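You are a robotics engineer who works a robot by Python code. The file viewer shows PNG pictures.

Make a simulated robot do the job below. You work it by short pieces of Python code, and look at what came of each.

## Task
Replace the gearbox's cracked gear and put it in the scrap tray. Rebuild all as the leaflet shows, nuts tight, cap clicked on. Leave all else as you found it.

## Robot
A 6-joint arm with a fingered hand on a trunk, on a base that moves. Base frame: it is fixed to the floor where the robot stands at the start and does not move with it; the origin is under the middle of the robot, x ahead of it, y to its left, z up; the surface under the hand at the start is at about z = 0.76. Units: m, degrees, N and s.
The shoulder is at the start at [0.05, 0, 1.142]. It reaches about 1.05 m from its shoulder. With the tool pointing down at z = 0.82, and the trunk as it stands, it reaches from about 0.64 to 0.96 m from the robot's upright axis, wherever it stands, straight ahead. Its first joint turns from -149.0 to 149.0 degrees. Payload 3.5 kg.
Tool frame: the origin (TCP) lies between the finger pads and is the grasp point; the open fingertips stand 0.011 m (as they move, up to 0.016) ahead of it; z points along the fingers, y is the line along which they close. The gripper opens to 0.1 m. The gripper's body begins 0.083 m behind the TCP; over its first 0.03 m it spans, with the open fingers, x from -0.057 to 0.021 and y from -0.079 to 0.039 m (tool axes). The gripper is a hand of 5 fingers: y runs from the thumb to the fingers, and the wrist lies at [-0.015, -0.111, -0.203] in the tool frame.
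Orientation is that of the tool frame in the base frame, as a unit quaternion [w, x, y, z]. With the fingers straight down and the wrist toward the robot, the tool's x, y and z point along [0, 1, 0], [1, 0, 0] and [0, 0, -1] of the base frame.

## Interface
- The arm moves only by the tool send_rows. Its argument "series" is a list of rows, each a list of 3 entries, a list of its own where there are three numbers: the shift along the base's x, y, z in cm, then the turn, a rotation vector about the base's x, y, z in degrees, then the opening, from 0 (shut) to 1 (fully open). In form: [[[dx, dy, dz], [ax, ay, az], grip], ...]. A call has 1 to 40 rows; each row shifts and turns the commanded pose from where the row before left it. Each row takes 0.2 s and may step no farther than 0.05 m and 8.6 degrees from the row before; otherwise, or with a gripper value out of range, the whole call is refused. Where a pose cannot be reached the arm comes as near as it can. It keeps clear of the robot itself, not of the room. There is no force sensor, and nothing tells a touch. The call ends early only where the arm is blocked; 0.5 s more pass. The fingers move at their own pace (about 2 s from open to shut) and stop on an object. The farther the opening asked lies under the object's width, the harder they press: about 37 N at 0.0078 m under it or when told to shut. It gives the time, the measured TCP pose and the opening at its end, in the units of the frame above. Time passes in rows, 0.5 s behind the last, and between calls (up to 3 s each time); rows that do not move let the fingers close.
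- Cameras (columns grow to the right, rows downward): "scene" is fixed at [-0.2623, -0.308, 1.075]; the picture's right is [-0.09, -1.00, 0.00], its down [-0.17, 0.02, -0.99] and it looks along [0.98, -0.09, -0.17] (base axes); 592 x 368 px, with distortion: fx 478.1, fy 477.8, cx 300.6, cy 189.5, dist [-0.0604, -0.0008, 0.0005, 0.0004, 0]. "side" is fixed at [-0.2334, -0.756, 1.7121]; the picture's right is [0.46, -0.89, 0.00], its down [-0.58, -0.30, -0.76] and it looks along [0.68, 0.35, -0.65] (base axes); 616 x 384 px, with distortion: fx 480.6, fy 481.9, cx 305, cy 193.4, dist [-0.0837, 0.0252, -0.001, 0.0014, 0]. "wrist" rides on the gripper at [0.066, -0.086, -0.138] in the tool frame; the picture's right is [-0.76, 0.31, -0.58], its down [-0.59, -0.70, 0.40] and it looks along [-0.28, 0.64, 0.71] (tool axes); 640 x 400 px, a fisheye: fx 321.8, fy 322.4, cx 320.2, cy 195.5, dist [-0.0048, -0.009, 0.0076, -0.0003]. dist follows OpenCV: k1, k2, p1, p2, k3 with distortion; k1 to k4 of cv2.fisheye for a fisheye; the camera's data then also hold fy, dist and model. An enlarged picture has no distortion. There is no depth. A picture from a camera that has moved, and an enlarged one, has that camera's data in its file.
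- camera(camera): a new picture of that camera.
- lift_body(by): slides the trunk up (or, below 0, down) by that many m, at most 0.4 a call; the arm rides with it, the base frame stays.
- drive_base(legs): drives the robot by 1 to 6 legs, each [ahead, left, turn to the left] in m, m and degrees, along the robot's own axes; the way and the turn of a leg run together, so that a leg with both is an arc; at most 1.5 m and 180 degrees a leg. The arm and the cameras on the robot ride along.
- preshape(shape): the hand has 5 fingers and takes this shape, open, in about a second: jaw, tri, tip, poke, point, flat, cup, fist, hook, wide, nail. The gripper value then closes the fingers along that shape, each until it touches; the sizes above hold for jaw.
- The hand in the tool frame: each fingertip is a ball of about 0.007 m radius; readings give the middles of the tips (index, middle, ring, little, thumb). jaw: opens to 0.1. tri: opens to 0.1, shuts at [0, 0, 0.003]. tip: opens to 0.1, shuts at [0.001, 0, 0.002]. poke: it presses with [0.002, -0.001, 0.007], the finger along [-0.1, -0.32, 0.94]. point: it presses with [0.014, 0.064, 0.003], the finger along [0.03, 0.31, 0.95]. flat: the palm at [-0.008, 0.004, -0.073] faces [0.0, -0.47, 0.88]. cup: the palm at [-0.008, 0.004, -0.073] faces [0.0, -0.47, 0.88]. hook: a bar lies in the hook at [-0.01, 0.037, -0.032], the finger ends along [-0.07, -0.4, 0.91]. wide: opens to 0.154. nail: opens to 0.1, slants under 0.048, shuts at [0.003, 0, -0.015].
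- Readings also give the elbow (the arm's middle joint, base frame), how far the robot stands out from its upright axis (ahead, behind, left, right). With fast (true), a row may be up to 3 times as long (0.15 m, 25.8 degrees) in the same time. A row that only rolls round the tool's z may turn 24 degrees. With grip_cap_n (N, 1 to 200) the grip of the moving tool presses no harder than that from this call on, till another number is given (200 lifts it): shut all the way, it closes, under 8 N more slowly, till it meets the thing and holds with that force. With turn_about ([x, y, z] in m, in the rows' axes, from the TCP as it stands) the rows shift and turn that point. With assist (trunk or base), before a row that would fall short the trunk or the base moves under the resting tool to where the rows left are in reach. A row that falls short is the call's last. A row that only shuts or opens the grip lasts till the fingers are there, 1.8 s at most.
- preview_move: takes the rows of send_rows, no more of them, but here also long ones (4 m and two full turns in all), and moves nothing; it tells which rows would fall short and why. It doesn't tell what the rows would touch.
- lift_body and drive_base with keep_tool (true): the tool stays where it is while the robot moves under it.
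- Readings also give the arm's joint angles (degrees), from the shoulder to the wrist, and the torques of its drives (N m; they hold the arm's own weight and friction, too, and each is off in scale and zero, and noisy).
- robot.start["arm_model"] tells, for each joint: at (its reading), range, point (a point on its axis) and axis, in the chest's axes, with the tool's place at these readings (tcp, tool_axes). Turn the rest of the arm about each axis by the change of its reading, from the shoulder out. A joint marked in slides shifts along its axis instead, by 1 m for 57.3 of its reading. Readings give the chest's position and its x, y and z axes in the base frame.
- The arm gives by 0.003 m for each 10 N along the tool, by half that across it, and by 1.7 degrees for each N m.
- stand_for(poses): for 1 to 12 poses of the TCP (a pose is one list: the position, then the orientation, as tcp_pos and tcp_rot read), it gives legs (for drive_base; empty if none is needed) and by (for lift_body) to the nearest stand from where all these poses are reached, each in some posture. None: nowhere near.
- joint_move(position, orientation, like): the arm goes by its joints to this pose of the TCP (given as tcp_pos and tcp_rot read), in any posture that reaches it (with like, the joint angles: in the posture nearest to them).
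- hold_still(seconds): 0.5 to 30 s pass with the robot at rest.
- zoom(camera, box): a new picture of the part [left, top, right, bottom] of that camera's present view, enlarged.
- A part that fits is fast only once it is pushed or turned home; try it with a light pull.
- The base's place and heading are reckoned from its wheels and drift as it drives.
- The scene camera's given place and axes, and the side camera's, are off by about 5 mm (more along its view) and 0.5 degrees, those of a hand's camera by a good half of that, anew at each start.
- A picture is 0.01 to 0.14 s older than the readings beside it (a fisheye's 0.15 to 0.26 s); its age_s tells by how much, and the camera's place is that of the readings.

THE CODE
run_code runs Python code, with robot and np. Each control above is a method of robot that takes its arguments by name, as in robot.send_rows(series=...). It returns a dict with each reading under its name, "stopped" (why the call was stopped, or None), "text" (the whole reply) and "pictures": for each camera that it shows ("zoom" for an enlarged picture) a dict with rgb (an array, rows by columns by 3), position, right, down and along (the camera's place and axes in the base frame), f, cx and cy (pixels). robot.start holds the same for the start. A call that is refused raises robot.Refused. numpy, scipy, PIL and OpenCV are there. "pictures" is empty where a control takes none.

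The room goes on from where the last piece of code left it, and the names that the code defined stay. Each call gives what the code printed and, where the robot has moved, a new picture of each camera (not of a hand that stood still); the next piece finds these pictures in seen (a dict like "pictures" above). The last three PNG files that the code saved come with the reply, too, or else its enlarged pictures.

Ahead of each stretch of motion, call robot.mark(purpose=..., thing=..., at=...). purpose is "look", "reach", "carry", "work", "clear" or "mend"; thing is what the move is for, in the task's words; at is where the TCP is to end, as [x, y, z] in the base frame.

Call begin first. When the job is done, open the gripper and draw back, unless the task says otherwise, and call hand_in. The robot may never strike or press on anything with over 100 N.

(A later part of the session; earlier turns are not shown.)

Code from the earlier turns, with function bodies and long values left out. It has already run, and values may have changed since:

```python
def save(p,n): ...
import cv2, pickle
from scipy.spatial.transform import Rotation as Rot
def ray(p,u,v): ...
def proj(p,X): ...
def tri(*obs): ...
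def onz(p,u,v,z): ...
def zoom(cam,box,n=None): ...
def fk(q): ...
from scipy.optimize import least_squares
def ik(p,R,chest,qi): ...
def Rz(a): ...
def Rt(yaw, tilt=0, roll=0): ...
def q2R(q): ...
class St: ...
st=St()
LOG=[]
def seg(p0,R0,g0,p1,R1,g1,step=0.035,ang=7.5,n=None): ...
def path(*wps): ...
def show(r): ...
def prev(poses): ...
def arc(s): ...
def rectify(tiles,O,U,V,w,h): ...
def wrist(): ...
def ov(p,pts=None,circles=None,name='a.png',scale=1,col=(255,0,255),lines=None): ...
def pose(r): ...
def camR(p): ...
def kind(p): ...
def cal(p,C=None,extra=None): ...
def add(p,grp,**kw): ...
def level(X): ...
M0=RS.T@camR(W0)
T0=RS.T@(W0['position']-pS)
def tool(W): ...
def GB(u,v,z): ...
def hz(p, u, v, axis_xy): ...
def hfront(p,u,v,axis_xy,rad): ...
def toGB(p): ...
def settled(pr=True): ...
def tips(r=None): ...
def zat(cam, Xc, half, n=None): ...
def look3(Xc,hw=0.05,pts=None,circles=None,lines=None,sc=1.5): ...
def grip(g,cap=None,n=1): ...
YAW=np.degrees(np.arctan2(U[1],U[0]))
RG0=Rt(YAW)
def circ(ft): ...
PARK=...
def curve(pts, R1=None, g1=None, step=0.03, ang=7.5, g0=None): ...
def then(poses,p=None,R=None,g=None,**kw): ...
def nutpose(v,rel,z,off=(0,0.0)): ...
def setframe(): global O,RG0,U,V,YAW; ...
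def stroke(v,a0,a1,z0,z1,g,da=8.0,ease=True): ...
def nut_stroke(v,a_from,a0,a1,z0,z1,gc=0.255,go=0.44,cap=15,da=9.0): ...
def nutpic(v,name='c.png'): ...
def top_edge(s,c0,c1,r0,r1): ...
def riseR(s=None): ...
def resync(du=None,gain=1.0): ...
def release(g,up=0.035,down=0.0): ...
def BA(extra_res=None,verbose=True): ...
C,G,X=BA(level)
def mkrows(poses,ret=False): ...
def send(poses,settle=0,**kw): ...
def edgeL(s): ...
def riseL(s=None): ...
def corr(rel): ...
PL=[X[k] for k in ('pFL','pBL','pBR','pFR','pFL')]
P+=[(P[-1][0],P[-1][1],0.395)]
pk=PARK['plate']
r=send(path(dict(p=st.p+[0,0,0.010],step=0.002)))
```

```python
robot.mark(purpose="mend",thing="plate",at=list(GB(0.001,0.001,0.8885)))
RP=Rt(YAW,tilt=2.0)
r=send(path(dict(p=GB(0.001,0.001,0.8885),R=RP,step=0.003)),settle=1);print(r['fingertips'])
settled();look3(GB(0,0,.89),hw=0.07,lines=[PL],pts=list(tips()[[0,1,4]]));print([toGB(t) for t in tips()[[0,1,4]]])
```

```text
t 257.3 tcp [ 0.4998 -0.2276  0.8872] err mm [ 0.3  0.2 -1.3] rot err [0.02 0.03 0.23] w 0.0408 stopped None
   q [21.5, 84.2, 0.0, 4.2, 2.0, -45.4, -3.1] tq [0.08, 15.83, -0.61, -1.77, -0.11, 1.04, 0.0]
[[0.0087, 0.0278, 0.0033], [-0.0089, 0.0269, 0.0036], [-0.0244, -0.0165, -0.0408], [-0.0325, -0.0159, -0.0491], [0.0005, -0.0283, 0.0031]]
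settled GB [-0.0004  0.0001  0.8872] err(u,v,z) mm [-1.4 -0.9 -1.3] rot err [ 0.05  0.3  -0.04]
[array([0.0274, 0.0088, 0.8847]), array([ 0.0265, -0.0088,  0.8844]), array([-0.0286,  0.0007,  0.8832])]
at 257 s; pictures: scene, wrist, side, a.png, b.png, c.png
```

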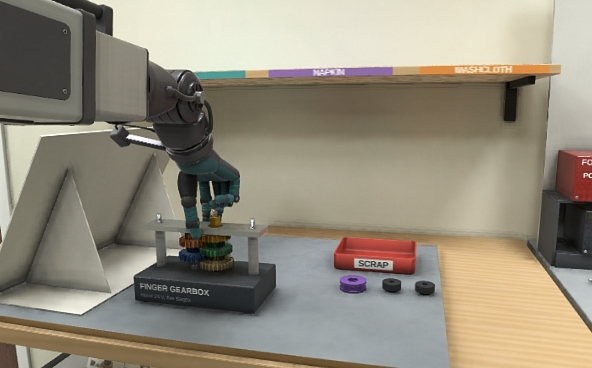

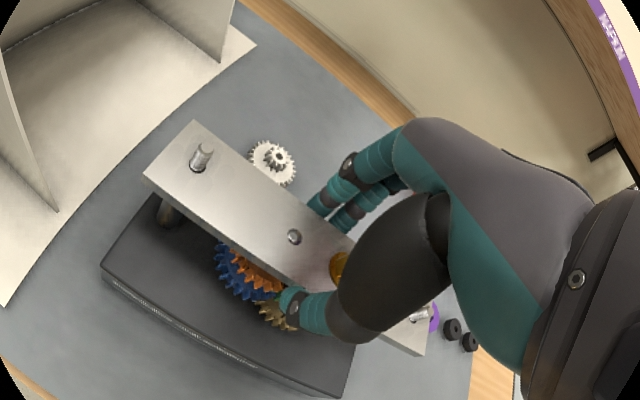

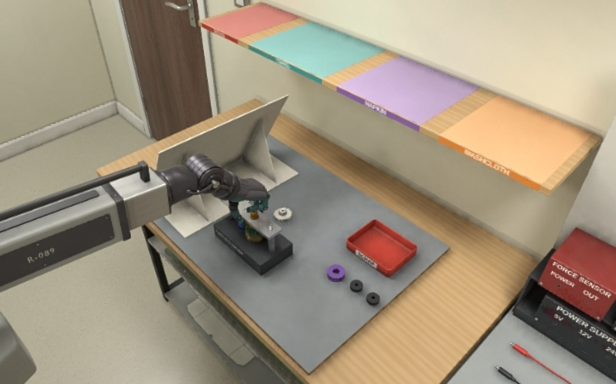

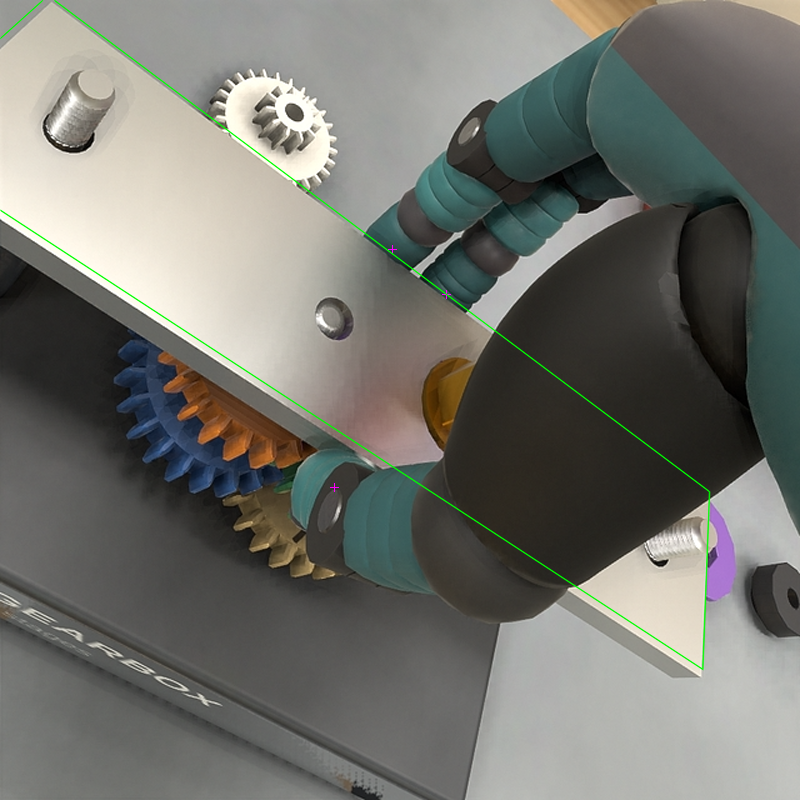

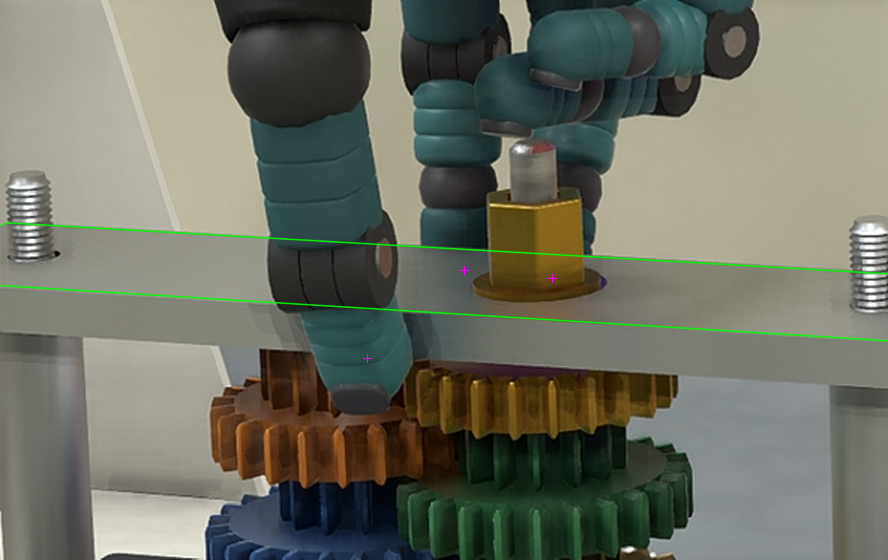

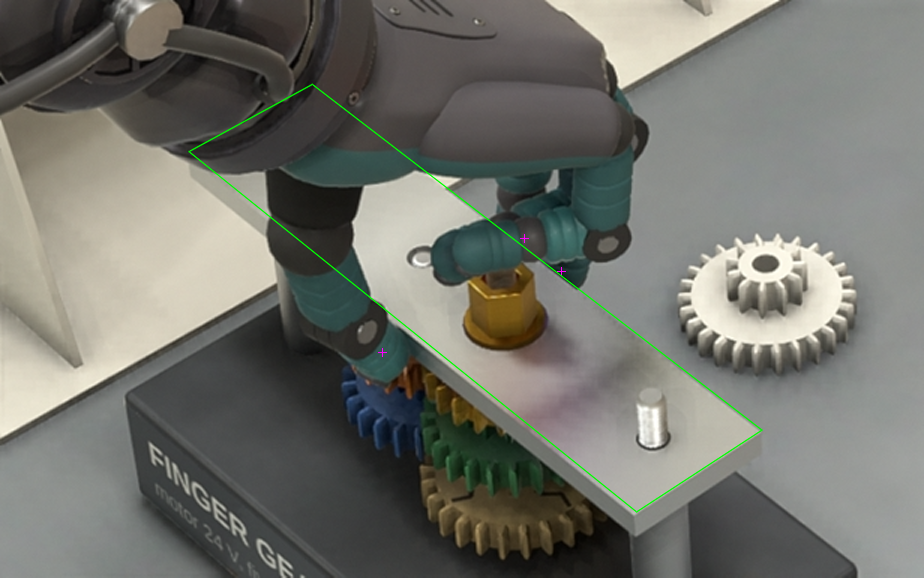

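```python
r=grip(0.355,cap=22)
PARK['plate']=(0.09,-0.313)
robot.mark(purpose="carry",thing="plate",at=list(GB(0.09,-0.313,0.795)))
r=send(path(dict(p=st.p+[0,0,0.007],step=0.0015)));print(r['fingertips'])
sP=zoom('scene',[135,190,280,250],'a.png')
```

```text
t 258.2 tcp [ 0.4999 -0.2278  0.887 ] err mm [ 0.4  0.  -1.5] rot err [0.02 0.03 0.23] w 0.0363 stopped None
   q [21.5, 84.2, 0.0, 4.2, 2.0, -45.4, -3.2] tq [-0.17, 16.44, -0.75, -1.98, -0.15, 1.01, 0.04]
   tips [[0.0087, 0.0263, 0.0044], [-0.0079, 0.0261, 0.0042], [-0.0227, -0.0186, -0.0477], [-0.0309, -0.0186, -0.0562], [-0.0001, -0.0271, 0.0029]]
t 259.7 tcp [ 0.4993 -0.2282  0.8938] err mm [-0.2 -0.4 -1.7] rot err [0.02 0.03 0.23] w 0.0363 stopped None
   q [21.5, 84.9, 0.0, 4.1, 2.0, -46.0, -3.1] tq [-0.43, 17.7, -0.63, -2.66, -0.09, 1.22, 0.09]
[[0.0087, 0.0263, 0.0044], [-0.0099, 0.0264, 0.0042], [-0.0237, -0.0198, -0.054], [-0.0314, -0.0171, -0.0631], [0.0005, -0.0278, 0.0025]]
at 260 s; pictures: scene, wrist, side, a.png
```

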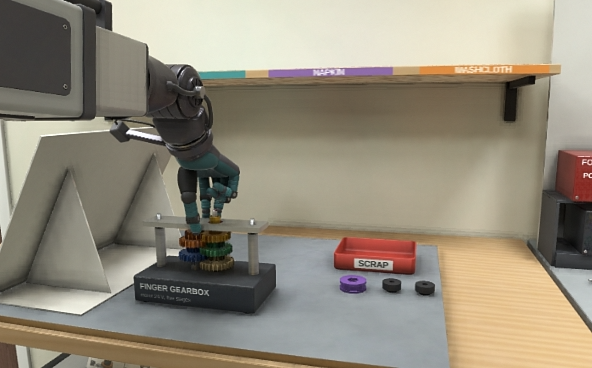

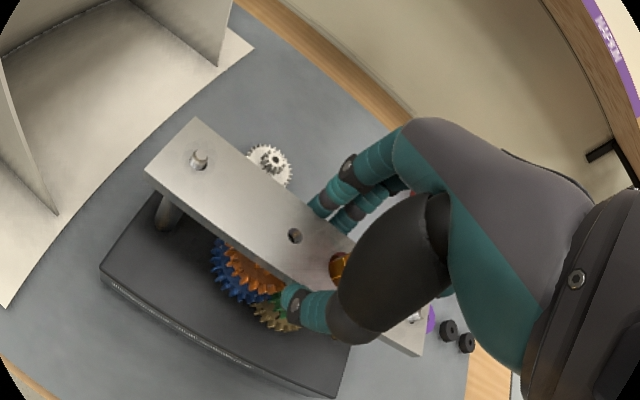

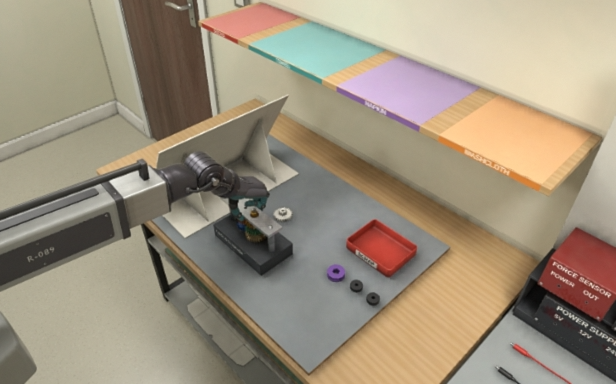

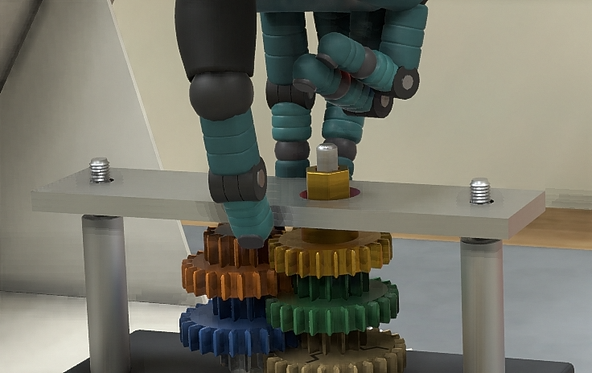

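```python
r=send(path(dict(p=st.p+[0,0,0.022],step=0.003),dict(p=st.p+[0,0,0.045],step=0.008)),settle=1);print(r['fingertips'])
settled()
sP=zoom('scene',[135,170,280,250],'a.png')
sN=zoom('scene',[335,255,445,315],'b.png');dN=zoom('side',[310,250,412,314],'c.png')
```

```text
t 262.6 tcp [ 0.499  -0.2281  0.9384] err mm [-0.5 -0.3 -2.1] rot err [-0.04  0.12 -0.1 ] w 0.0376 stopped None
   q [21.5, 89.6, 0.0, 4.0, 1.9, -50.7, -3.0] tq [-0.71, 17.5, -0.52, 0.15, 0.1, 1.23, 0.08]
[[0.0087, 0.0263, 0.0044], [-0.0099, 0.0264, 0.0042], [-0.0237, -0.0198, -0.054], [-0.0314, -0.0171, -0.0631], [0.0005, -0.0278, 0.0025]]
settled GB [ 0.0001 -0.0009  0.9383] err(u,v,z) mm [-0.9 -2.  -2.2] rot err [0.09 0.15 0.09]
at 263 s; pictures: scene, wrist, side, a.png, b.png, c.png
```

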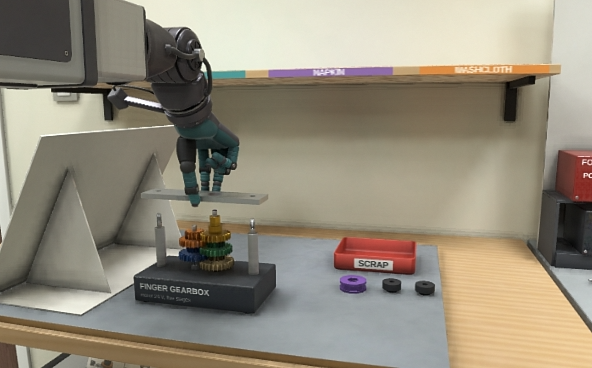

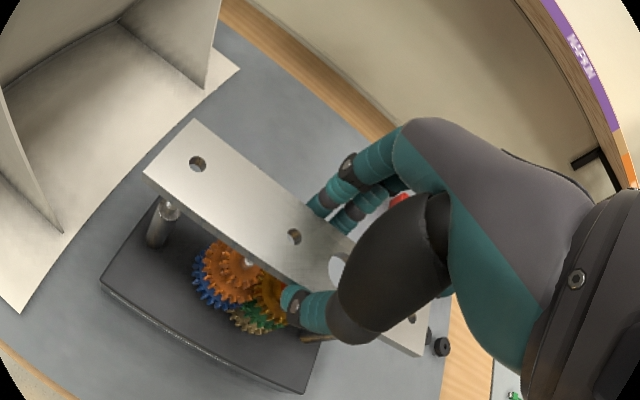

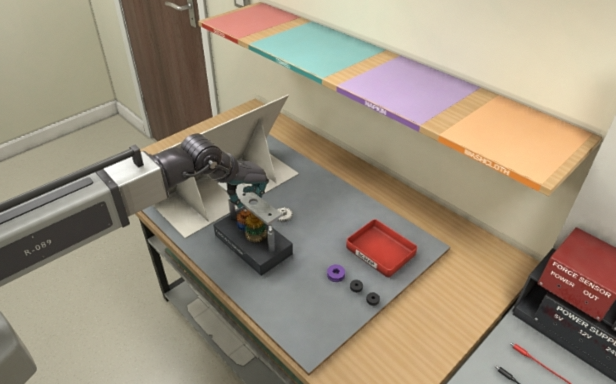

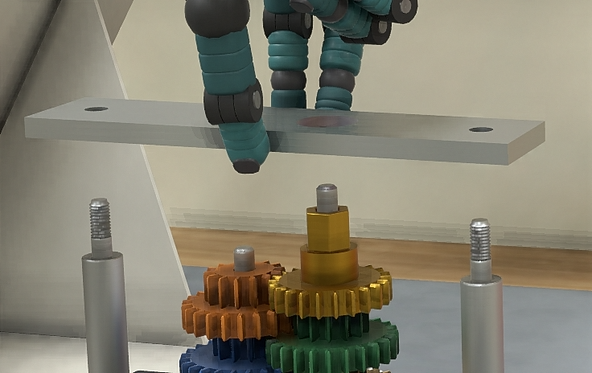

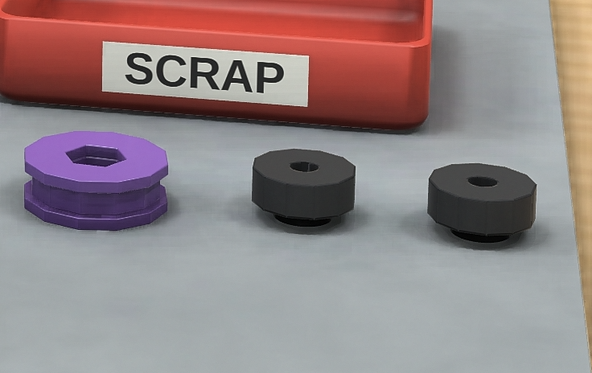

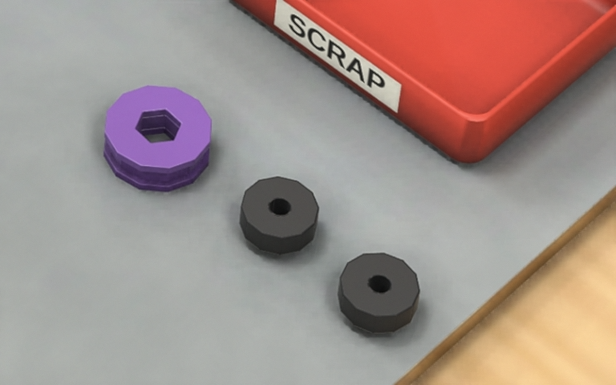

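```python
for n,a,b in (('pulley',(96,157),(158,125)),('nutR',(304,166),(279,206)),('nutL',(482,182),(379,284))):
    x,e=tri((cal(sN),*a),(cal(dN),*b));print(n,toGB(x),e)
dP=zoom('side',[205,165,307,229],'a.png')
wP=zoom('wrist',[130,100,370,340],'b.png')
print(hz(sP,96,109,GB(0,.08,0)),hz(sP,481,130,GB(0,-.08,0)),hz(sP,507,144,GB(-.0216,-.098,0)),hz(sP,545,121,GB(.0216,-.098,0)),hz(sP,25,117,GB(-.0216,.098,0)))
print('shaftA top',hz(sP,244,250,GB(0,.018,0)),'hub',hfront(sP,329,254,GB(0,-.018,0),.011),hz(sP,301,265,GB(0,-.018,0)),'hex top',hz(sP,327,209,GB(0,-.018,0)))
```

```text
pulley [ 0.0859 -0.224   0.7882] [0.0002, 0.0002]
nutR [ 0.0902 -0.288   0.7892] [0.0001, 0.0001]
nutL [ 0.0902 -0.3412  0.7887] [0.0001, 0.0001]
(np.float64(0.9412), -0.0008) (np.float64(0.9395), -0.001) (np.float64(0.939), -0.0007) (np.float64(0.9399), -0.0012) (np.float64(0.941), -0.001)
shaftA top (np.float64(0.8878), -0.0001) hub 0.891 (np.float64(0.8844), 0.0108) hex top (np.float64(0.9061), 0.0002)
at 263 s; pictures: a.png, b.png
```

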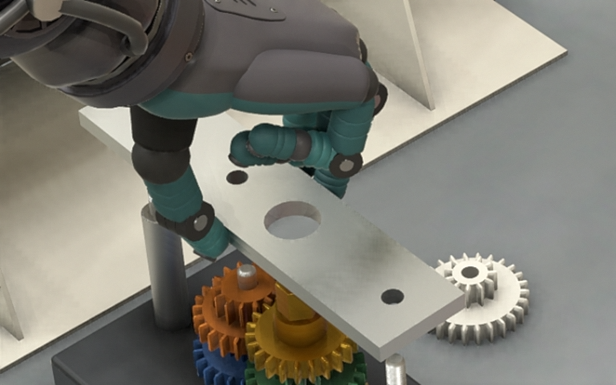

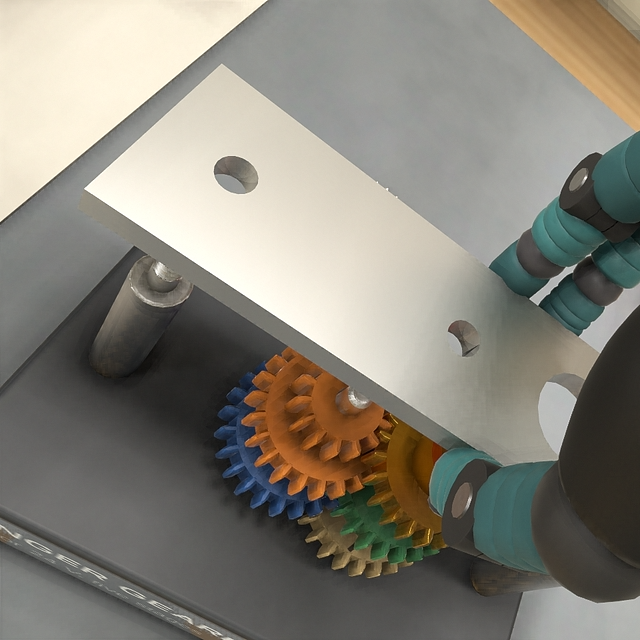

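```python
pk=PARK['plate']=(0.0905,-0.3128)
P=curve([GB(0.03,-0.10,0.965),GB(pk[0],pk[1]+0.01,0.94),GB(pk[0],pk[1],0.86),GB(pk[0],pk[1],0.808)],step=0.028)
P=then(P,p=GB(pk[0],pk[1],0.7968),step=0.003)
r=send(P);print(r['fingertips'])
zoom('scene',[335,245,475,315],'a.png');None
```

```text
t 268.7 tcp [ 0.4784 -0.5539  0.7957] err mm [-1.  -0.4 -1.1] rot err [-0.36  0.18  0.06] w 0.0371 stopped None
   q [46.8, 78.5, 0.0, 14.6, 23.9, -45.3, -39.6] tq [-0.83, 22.58, -0.7, -5.19, 0.54, 0.95, 0.05]
[[0.0087, 0.0263, 0.0044], [-0.0099, 0.0264, 0.0042], [-0.0237, -0.0198, -0.054], [-0.0314, -0.0171, -0.0631], [0.0005, -0.0278, 0.0025]]
at 269 s; pictures: scene, wrist, side, a.png
```

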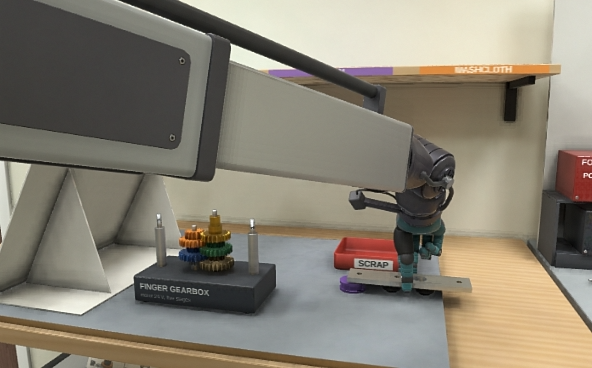

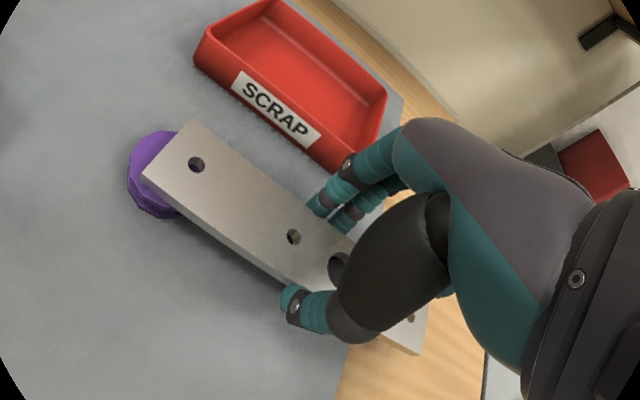

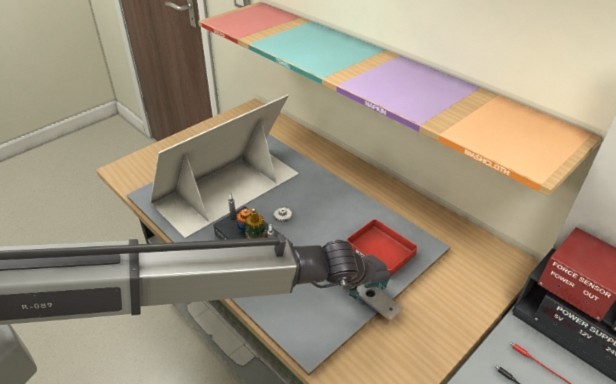

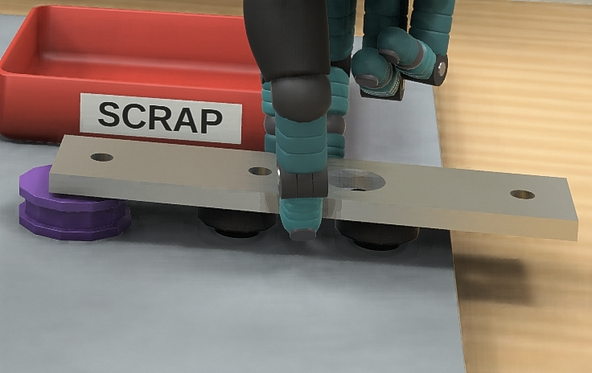

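```python
PLATE_POSE=(st.p.copy(),st.R.copy())
robot.mark(purpose="clear",thing="plate",at=list(st.p+[0,0,0.035]))
r=release(0.56)
resync([-0.0005,-0.0006,-0.001])
robot.mark(purpose="reach",thing="yellow gear",at=list(GB(0,-0.018,0.8905)))
P=curve([GB(pk[0]-0.01,pk[1]+0.02,0.92),GB(0.005,-0.07,0.975),GB(0,-0.018,0.955),GB(0,-0.018,0.91)],R1=RG0,g1=0.36)
r=send(P,settle=1)
settled();look3(GB(0,-.018,.885),hw=0.055,circles=[(GB(0,-.018,.879),.0235),(GB(0,-.018,.891),.011),(GB(0,-.018,.915),.003)],pts=list(tips()[[0,1,4]]));print([toGB(t) for t in tips()[[0,1,4]]])
```

```text
t 270.9 tcp [ 0.4779 -0.5523  0.8316] err mm [-1.5  1.2 -0.2] rot err [-0.36  0.18  0.06] w 0.0575 stopped None
   q [46.8, 81.2, 0.0, 14.3, 22.8, -47.8, -38.1] tq [-0.56, 21.78, -0.53, -3.8, 0.38, 0.74, 0.05]
resync mm [-0.7 -0.4 -1. ]
t 274.9 tcp [ 0.4917 -0.2459  0.9118] err mm [-0.5 -0.5  1.8] rot err [-0.37 -0.26 -0.35] w 0.0359 stopped None
   q [23.3, 87.1, 0.0, 4.3, 2.8, -49.9, -4.9] tq [-0.39, 16.6, -0.66, -1.48, 0.13, 1.0, 0.02]
settled GB [-0.0024 -0.0185  0.9119] err(u,v,z) mm [-2.4 -0.5  1.9] rot err [-0.28 -0.21 -0.22]
[array([ 0.0228, -0.0097,  0.9076]), array([ 0.0223, -0.027 ,  0.9082]), array([-0.0282, -0.0188,  0.9085])]
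at 275 s; pictures: scene, wrist, side, a.png, b.png, c.png
```

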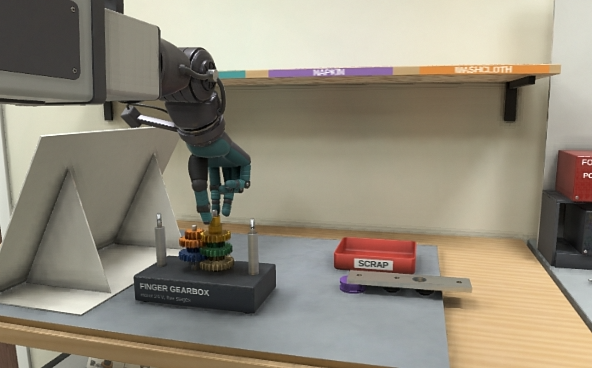

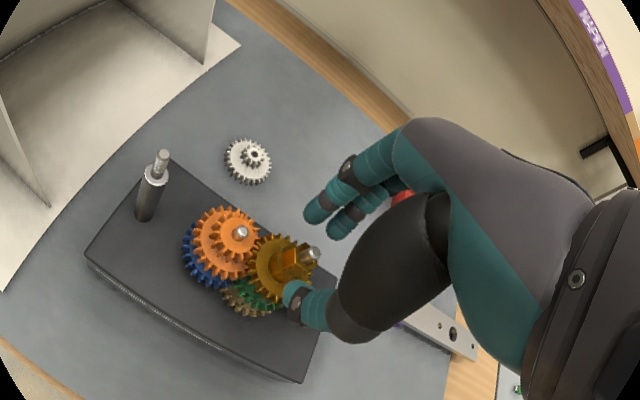

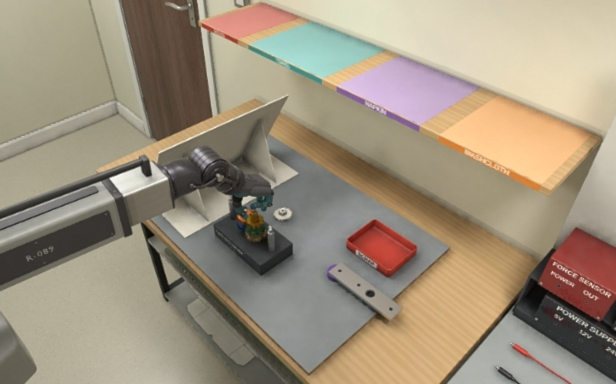

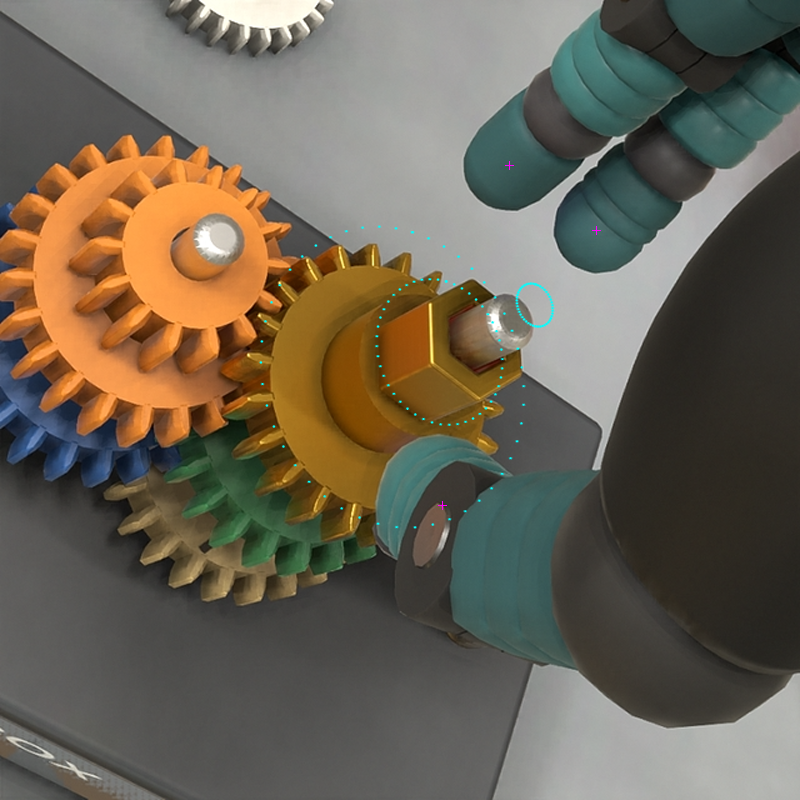

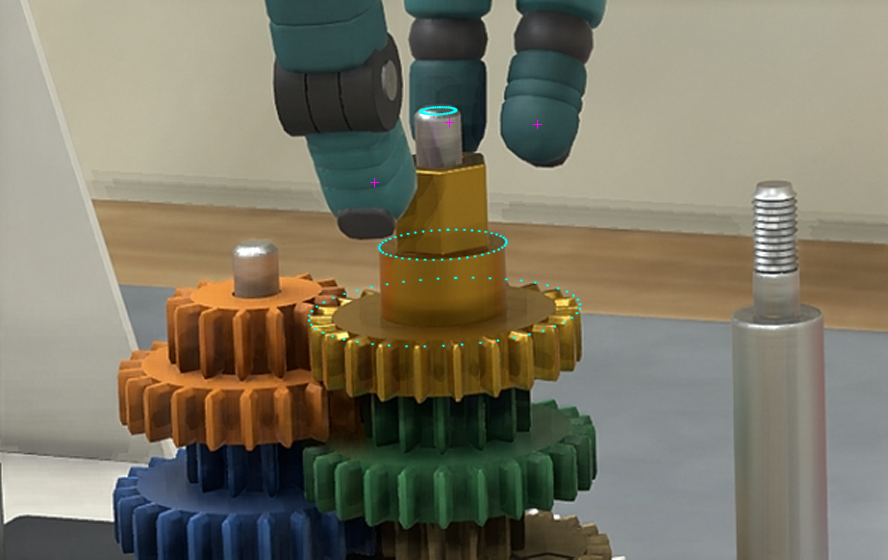

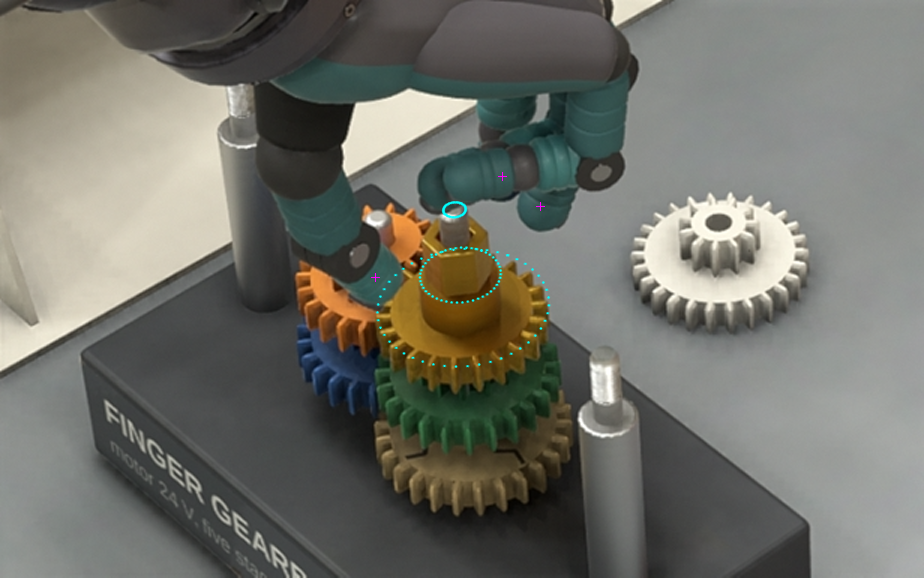

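```python
def wcam(pic,p,R):
    q={k:v for k,v in pic.items() if k!='calibrated'}
    q['position']=p+R@T0;q['right'],q['down'],q['along']=(R@M0).T
    return cal(q)
SHA=GB(0,.018,.8882);SHB=GB(0,-.018,.9150);STL=GB(0,.08,.9051);STR=GB(0,-.08,.9051)
def truepose(pic,obs,sc=1.25,sp=0.0015,sr=0.2):
    def f(x):
        c=wcam(pic,st.p+x[:3],Rot.from_rotvec(x[3:]).as_matrix()@st.Rm)
        return np.r_[np.ravel([(proj(c,Xp)[0]-((np.array(uv)+0.5)/sc-0.5))/1.2 for Xp,uv in obs]),x[:3]/sp,x[3:]/np.radians(sr)]
    st.Rm=Rot.from_rotvec(0.5*Rot.from_matrix(st.mR@st.R.T).as_rotvec()).as_matrix()@st.R
    s=least_squares(f,np.zeros(6),x_scale=1e-3);st.tp=st.p+s.x[:3];st.tR=Rot.from_rotvec(s.x[3:]).as_matrix()@st.Rm
    print('true GB',toGB(st.tp),'true-cmd mm',((toGB(st.tp)-toGB(st.p))*1000).round(1),'res',f(s.x)[:-6].round(1))
    return wcam(pic,st.tp,st.tR)
c=truepose(st.zw,[(SHA,(219,238)),(SHB,(515,316))])
# keep a record of the tooth phases before the gears come off
REC={}
REC['all_w']=wcam(zat('wrist',GB(0,0,.86),0.062,'a.png'),st.tp,st.tR);REC['all_s']=cal(zoom('scene',[160,212,258,273],'b.png'))
```

```text
true GB [-0.0005 -0.0191  0.9141] true-cmd mm [-0.5 -1.2  4.1] res [-0.8 -1.6  1.   1.4]
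at 275 s; pictures: a.png, b.png
```

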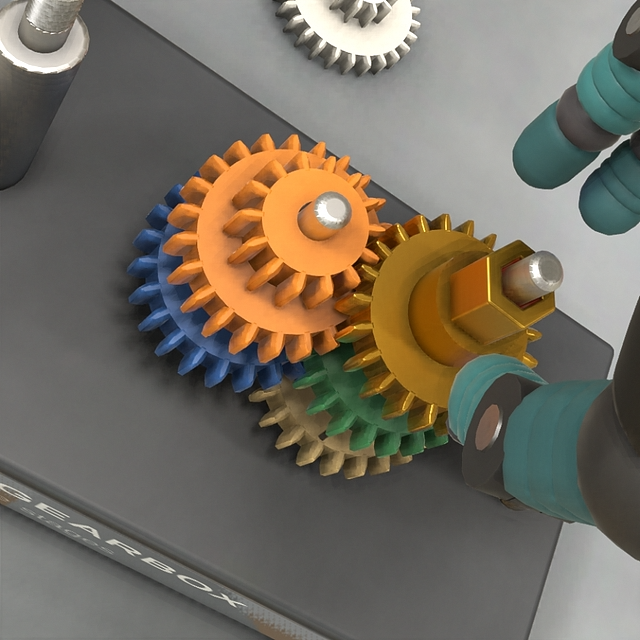

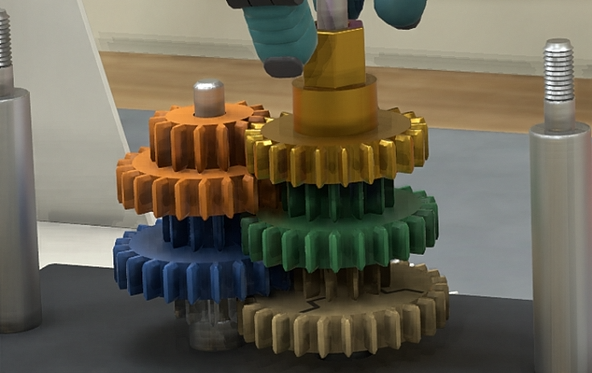

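```python
zs0=st.zs;zw0=st.zw
r=robot.hold_still(seconds=0.5);st.r=r;show(r);settled()
look3(GB(0,-.018,.885),hw=0.055,circles=[(GB(0,-.018,.879),.0235),(GB(0,-.018,.891),.011),(GB(0,-.018,.915),.003)],pts=list(tips()[[0,1,4]])+[SHA]);print([toGB(t) for t in tips()[[0,1,4]]])
g=lambda p:cv2.cvtColor(p['rgb'],cv2.COLOR_RGB2GRAY).astype(np.float32)
print('hand shift in scene px',cv2.phaseCorrelate(g(zs0)[0:120,160:420],g(st.zs)[0:120,160:420]),zs0['cx'],st.zs['cx'])
print('gear shift in wrist px',cv2.phaseCorrelate(g(zw0)[100:400,0:300],g(st.zw)[100:400,0:300]),zw0['cx'],st.zw['cx'],zw0['cy'],st.zw['cy'])
```

```text
t 275.4 tcp [ 0.4915 -0.2459  0.9122] err mm [-0.7 -0.5  2.2] rot err [-0.37 -0.26 -0.35] w 0.0359 stopped None
   q [23.3, 87.1, 0.0, 4.3, 2.8, -49.9, -4.9] tq [-0.79, 17.01, -0.53, -0.96, 0.05, 0.93, 0.06]
settled GB [-0.0026 -0.0186  0.9122] err(u,v,z) mm [-2.6 -0.6  2.2] rot err [-0.3  -0.2  -0.21]
[array([ 0.0226, -0.0098,  0.9079]), array([ 0.0221, -0.0271,  0.9085]), array([-0.0284, -0.0189,  0.9089])]
hand shift in scene px ((0.12751746890009485, -0.8510229187810125), 0.9511934445228105) 802.7 802.7
gear shift in wrist px ((10.194719923597063, -6.9561698101312), 0.3813702406141493) 424.4 424.3 74.2 77.5
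at 275 s; pictures: scene, wrist, side, a.png, b.png, c.png
```

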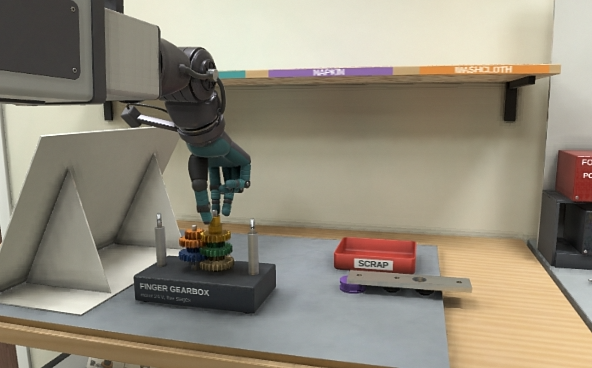

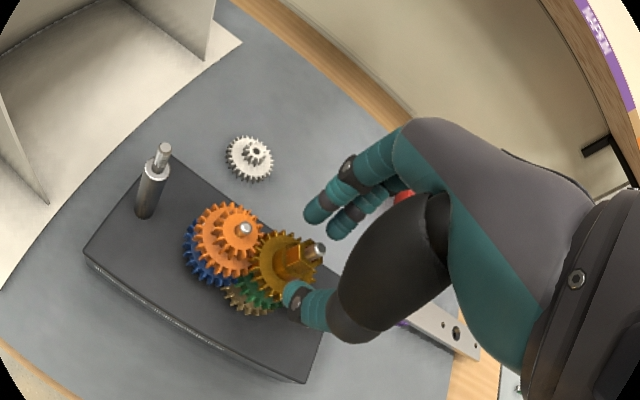

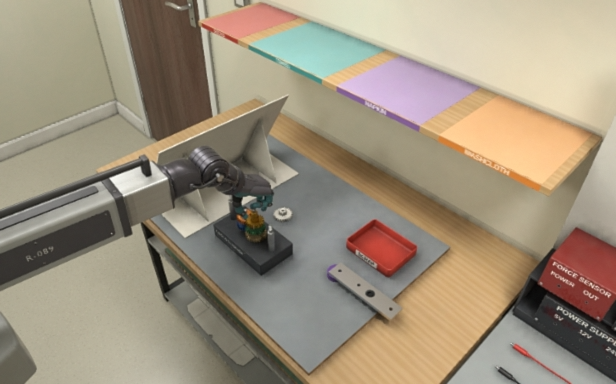

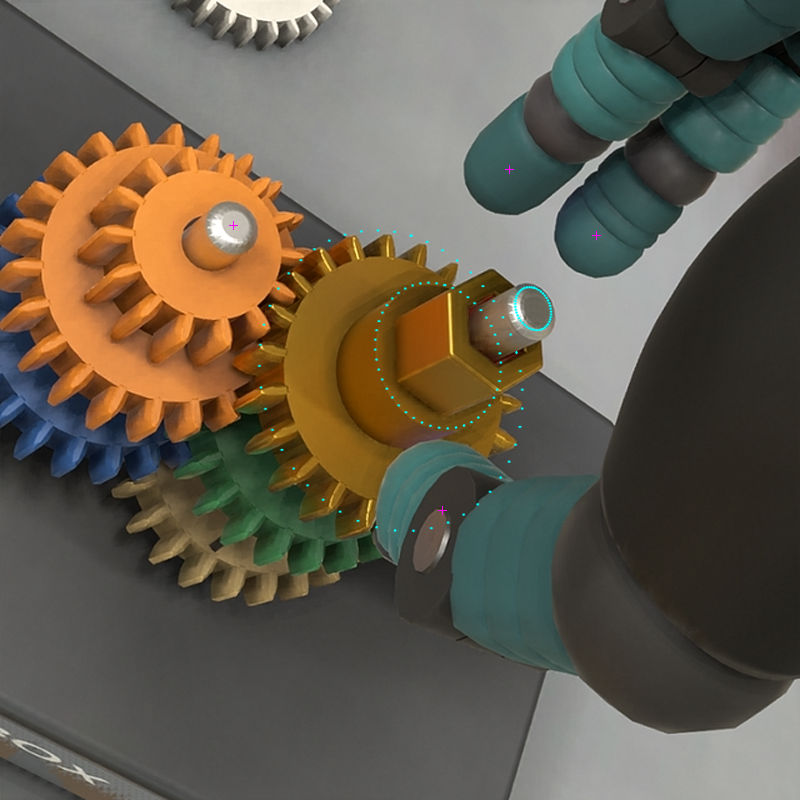

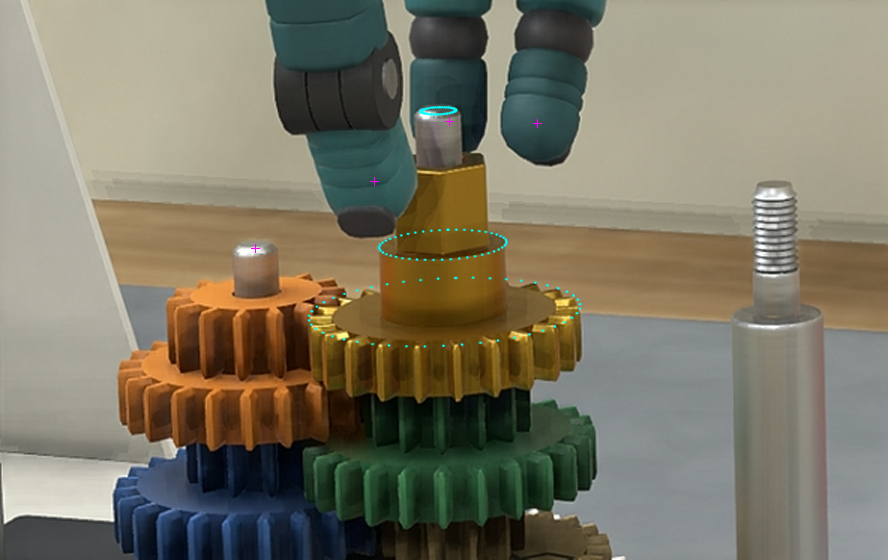

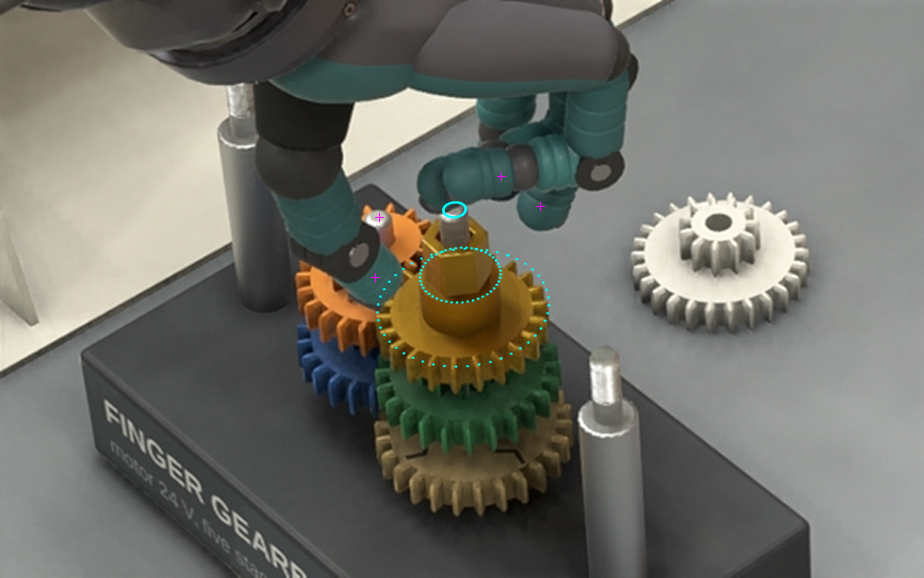

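```python
REC['all_w']=zat('wrist',GB(0,0,.86),0.062)
resync([-0.0016,-0.0008,0.0012])
P=path(dict(p=GB(0,-0.018,0.8905),step=0.006));P+=[(P[-1][0],P[-1][1],0.155)]
r=send(P,grip_cap_n=12);print(r['fingertips'],circ(r['fingertips']))
pk=PARK['yellow']
robot.mark(purpose="carry",thing="yellow gear",at=list(GB(pk[0],pk[1],0.795)))
r=send(path(dict(p=st.p+[0,0,0.014],step=0.002)));print(r['fingertips'],circ(r['fingertips']))
zoom('scene',[160,195,258,256],'a.png');None
```

```text
resync mm [-1.8 -0.2  1.2]
t 277.8 tcp [ 0.4932 -0.2447  0.8912] err mm [1.  0.8 0.7] rot err [-0.37 -0.26 -0.35] w 0.0196 stopped None
   q [23.1, 85.0, 0.0, 4.5, 2.7, -47.8, -4.9] tq [-0.77, 16.59, -0.72, -0.27, 0.15, 1.26, 0.03]
[[0.0081, 0.0113, 0.0025], [-0.0087, 0.0119, 0.0021], [-0.023, -0.0187, -0.046], [-0.031, -0.0185, -0.0544], [0.0017, -0.0129, 0.0008]] (array([-0.0007,  0.0007]), np.float64(0.013787106647231338))
t 279.7 tcp [ 0.4936 -0.2449  0.9043] err mm [ 1.4  0.6 -0.2] rot err [-0.37 -0.26 -0.35] w 0.0098 stopped None
   q [23.1, 86.3, 0.0, 4.5, 2.7, -49.2, -4.8] tq [-0.67, 16.94, -0.64, -1.66, 0.13, 1.03, 0.03]
[[0.0079, 0.01, 0.0033], [-0.0079, 0.0115, 0.0041], [-0.0245, -0.0192, -0.0444], [-0.0326, -0.0172, -0.0508], [0.0003, -0.0141, 0.003]] (array([-0.0011, -0.0004]), np.float64(0.01374495301903401))
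at 280 s; pictures: scene, wrist, side, a.png
```

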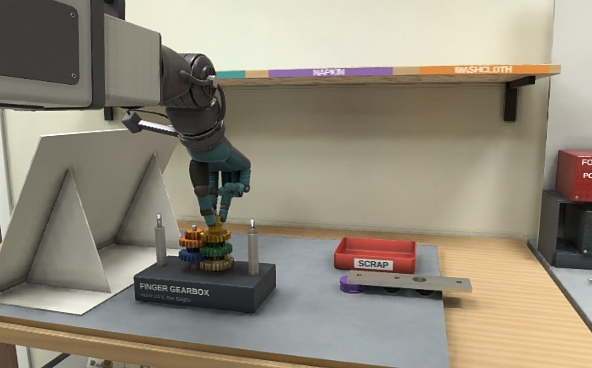

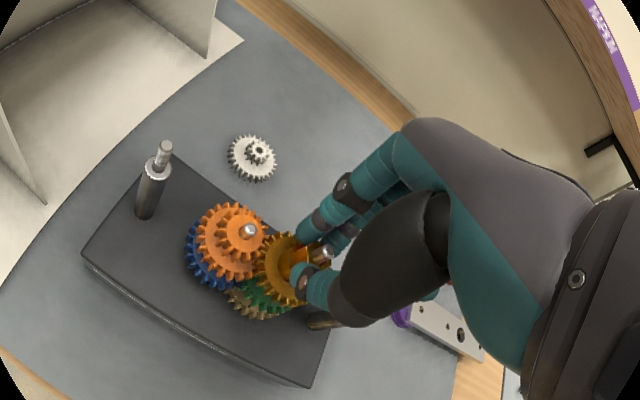

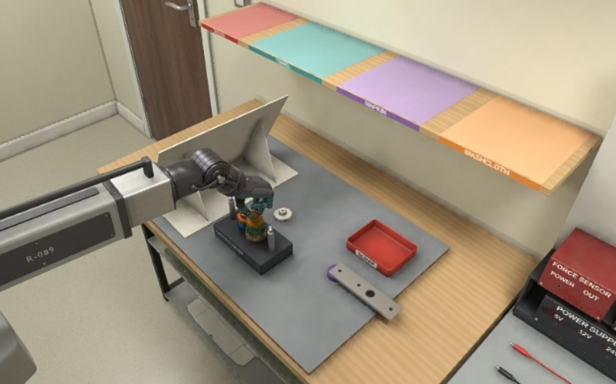

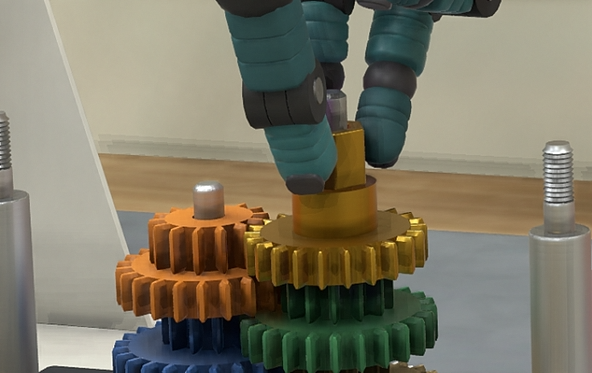

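```python
settled();look3(GB(0,-.018,.895),hw=0.04,circles=[(GB(0,-.018,.891),.011),(GB(0,-.018,.906),.0095)],pts=list(tips()[[0,1,4]]));print([toGB(t) for t in tips()[[0,1,4]]])
for l in LOG:
    f=np.array(l[3]['fingertips']);print(l[2],l[3]['width'],(f[[0,1,4],1]*1000).round(1),(f[2,2]*1000).round(1),end=' | ')
```

```text
settled GB [ 0.0008 -0.0168  0.9037] err(u,v,z) mm [ 0.7  1.1 -0.8] rot err [-0.43 -0.05 -0.2 ]
[array([ 0.0108, -0.009 ,  0.9004]), array([ 0.0123, -0.0248,  0.8997]), array([-0.0133, -0.0165,  0.9007])]
1.0 0.1 [ 54.3  56.7 -57.7] 0.1 | 1.0 0.1 [ 54.3  56.7 -57.7] 0.1 | 0.7 0.074 [ 42.9  43.2 -43.7] -41.2 | 0.4 0.0417 [ 26.5  26.9 -27.3] -40.3 | 0.4 0.0417 [ 26.5  26.9 -27.3] -40.3 | 0.05 0.0132 [ 12.8  11.3 -12.2] -47.9 | 0.05 0.008 [ 8.9  8.4 -6.4] -43.4 | 0.62 0.0632 [ 38.3  38.4 -39. ] -41.4 | 0.3 0.0379 [ 25.7  23.6 -27.5] -47.8 | 0.3 0.031 [ 23.   18.1 -26.2] -54.1 | 0.3 0.0289 [ 22.4  18.1 -26.2] -48.2 | 0.3 0.0297 [ 22.4  15.9 -26.8] -43.5 | 0.56 0.0572 [ 35.   36.7 -36.4] -41.4 | 0.48 0.0495 [ 30.9  31.1 -31.7] -41.4 | 0.48 0.0495 [ 30.9  31.1 -31.7] -41.4 | 0.26 0.0269 [ 18.3  17.6 -21.3] -50.7 | 0.255 0.0264 [ 18.2  18.1 -20.9] -47.3 | 0.255 0.0258 [ 16.9  18.1 -20.9] -48.1 | 0.255 0.0278 [ 19.3  20.3 -22.3] -50.9 | 0.255 0.0271 [ 17.7  17.8 -20.6] -46.8 | 0.255 0.025 [ 20.5  20.3 -20.9] -50.4 | 0.255 0.0263 [ 16.   17.3 -22.5] -47.9 | 0.255 0.0277 [ 21.6  19.8 -21.5] -52.0 | 0.255 0.0272 [ 16.1  17.2 -22. ] -46.8 | 0.255 0.0245 [ 20.   20.9 -20.6] -52.6 | 0.255 0.0265 [ 15.7  16.7 -22.5] -49.1 | 0.255 0.0253 [ 20.3  19.2 -18.5] -54.1 | 0.255 0.0275 [ 16.7  17.8 -21.8] -49.9 | 0.255 0.027 [ 20.2  19.2 -20.6] -54.3 | 0.255 0.0259 [ 19.3  19.2 -22.4] -55.0 | 0.255 0.0259 [ 19.3  19.2 -21. ] -52.6 | 0.255 0.0266 [ 19.3  19.2 -22.7] -53.9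 | 0.44 0.0441 [ 29.2  28.9 -30. ] -41.2 | 0.44 0.0441 [ 29.2  28.9 -30. ] -41.2 | 0.255 0.0269 [ 20.2  21.5 -21. ] -49.5 | 0.255 0.0268 [ 19.8  19.9 -21. ] -50.7 | 0.255 0.0314 [ 21.9  21.6 -21.6] -40.8 | 0.255 0.0279 [ 19.9  20.5 -20.8] -54.0 | 0.255 0.0299 [ 21.6  20.5 -22.2] -40.9 | 0.255 0.0279 [ 20.5  19.6 -21.2] -46.9 | 0.255 0.0256 [ 19.2  18.9 -20.9] -46.2 | 0.255 0.026 [ 19.2  20.  -20.8] -47.5 | 0.255 0.026 [ 18.2  18.  -21. ] -45.1 | 0.255 0.0278 [ 18.2  20.3 -21.6] -51.0 | 0.255 0.0274 [ 18.9  17.5 -20.7] -45.7 | 0.255 0.0262 [ 19.3  19.2 -20.9] -53.9 | 0.255 0.026 [ 19.3  19.2 -19.8] -46.1 | 0.255 0.0282 [ 20.6  19.2 -21.8] -47.7 | 0.255 0.0281 [ 21.   19.6 -21.2] -43.5 | 0.255 0.0254 [ 20.9  19.2 -21.3] -54.2 | 0.255 0.0254 [ 19.5  19.3 -19.7] -45.6 | 0.255 0.0266 [ 19.5  21.2 -20.6] -52.4 | 0.255 0.0257 [ 19.5  19.2 -19.9] -46.6 | 0.255 0.0273 [ 17.1  20.  -19.9] -55.1 | 0.255 0.0285 [ 20.1  20.  -20.3] -46.4 | 0.255 0.0258 [ 19.1  19.5 -21.3] -54.5 | 0.255 0.0251 [ 19.1  19.5 -21.3] -54.5 | 0.255 0.0252 [ 18.9  19.5 -19.4] -50.0 | 0.44 0.0434 [ 29.   29.5 -29.1] -41.3 | 0.6 0.0606 [ 37.3  37.  -38. ] -41.3 | 0.395 0.04 [ 26.7  26.7 -28. ] -45.5 | 0.395 0.0415 [ 29.   28.5 -27.7] -40.8 | 0.395 0.0408 [ 27.8  26.9 -28.3] -40.8 | 0.355 0.0363 [ 26.3  26.1 -27.1] -47.7 | 0.355 0.0363 [ 26.3  26.4 -27.8] -54.0 | 0.355 0.0376 [ 26.3  26.4 -27.8] -54.0 | 0.355 0.0371 [ 26.3  26.4 -27.8] -54.0 | 0.56 0.0575 [ 35.7  35.6 -35.9] -41.0 | 0.36 0.0359 [ 25.2  24.7 -25.8] -40.0 | 0.155 0.0196 [ 11.3  11.9 -12.9] -46.0 | 0.155 0.0098 [ 10.   11.5 -14.1] -44.4 |
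at 280 s; pictures: a.png, b.png, c.png
```

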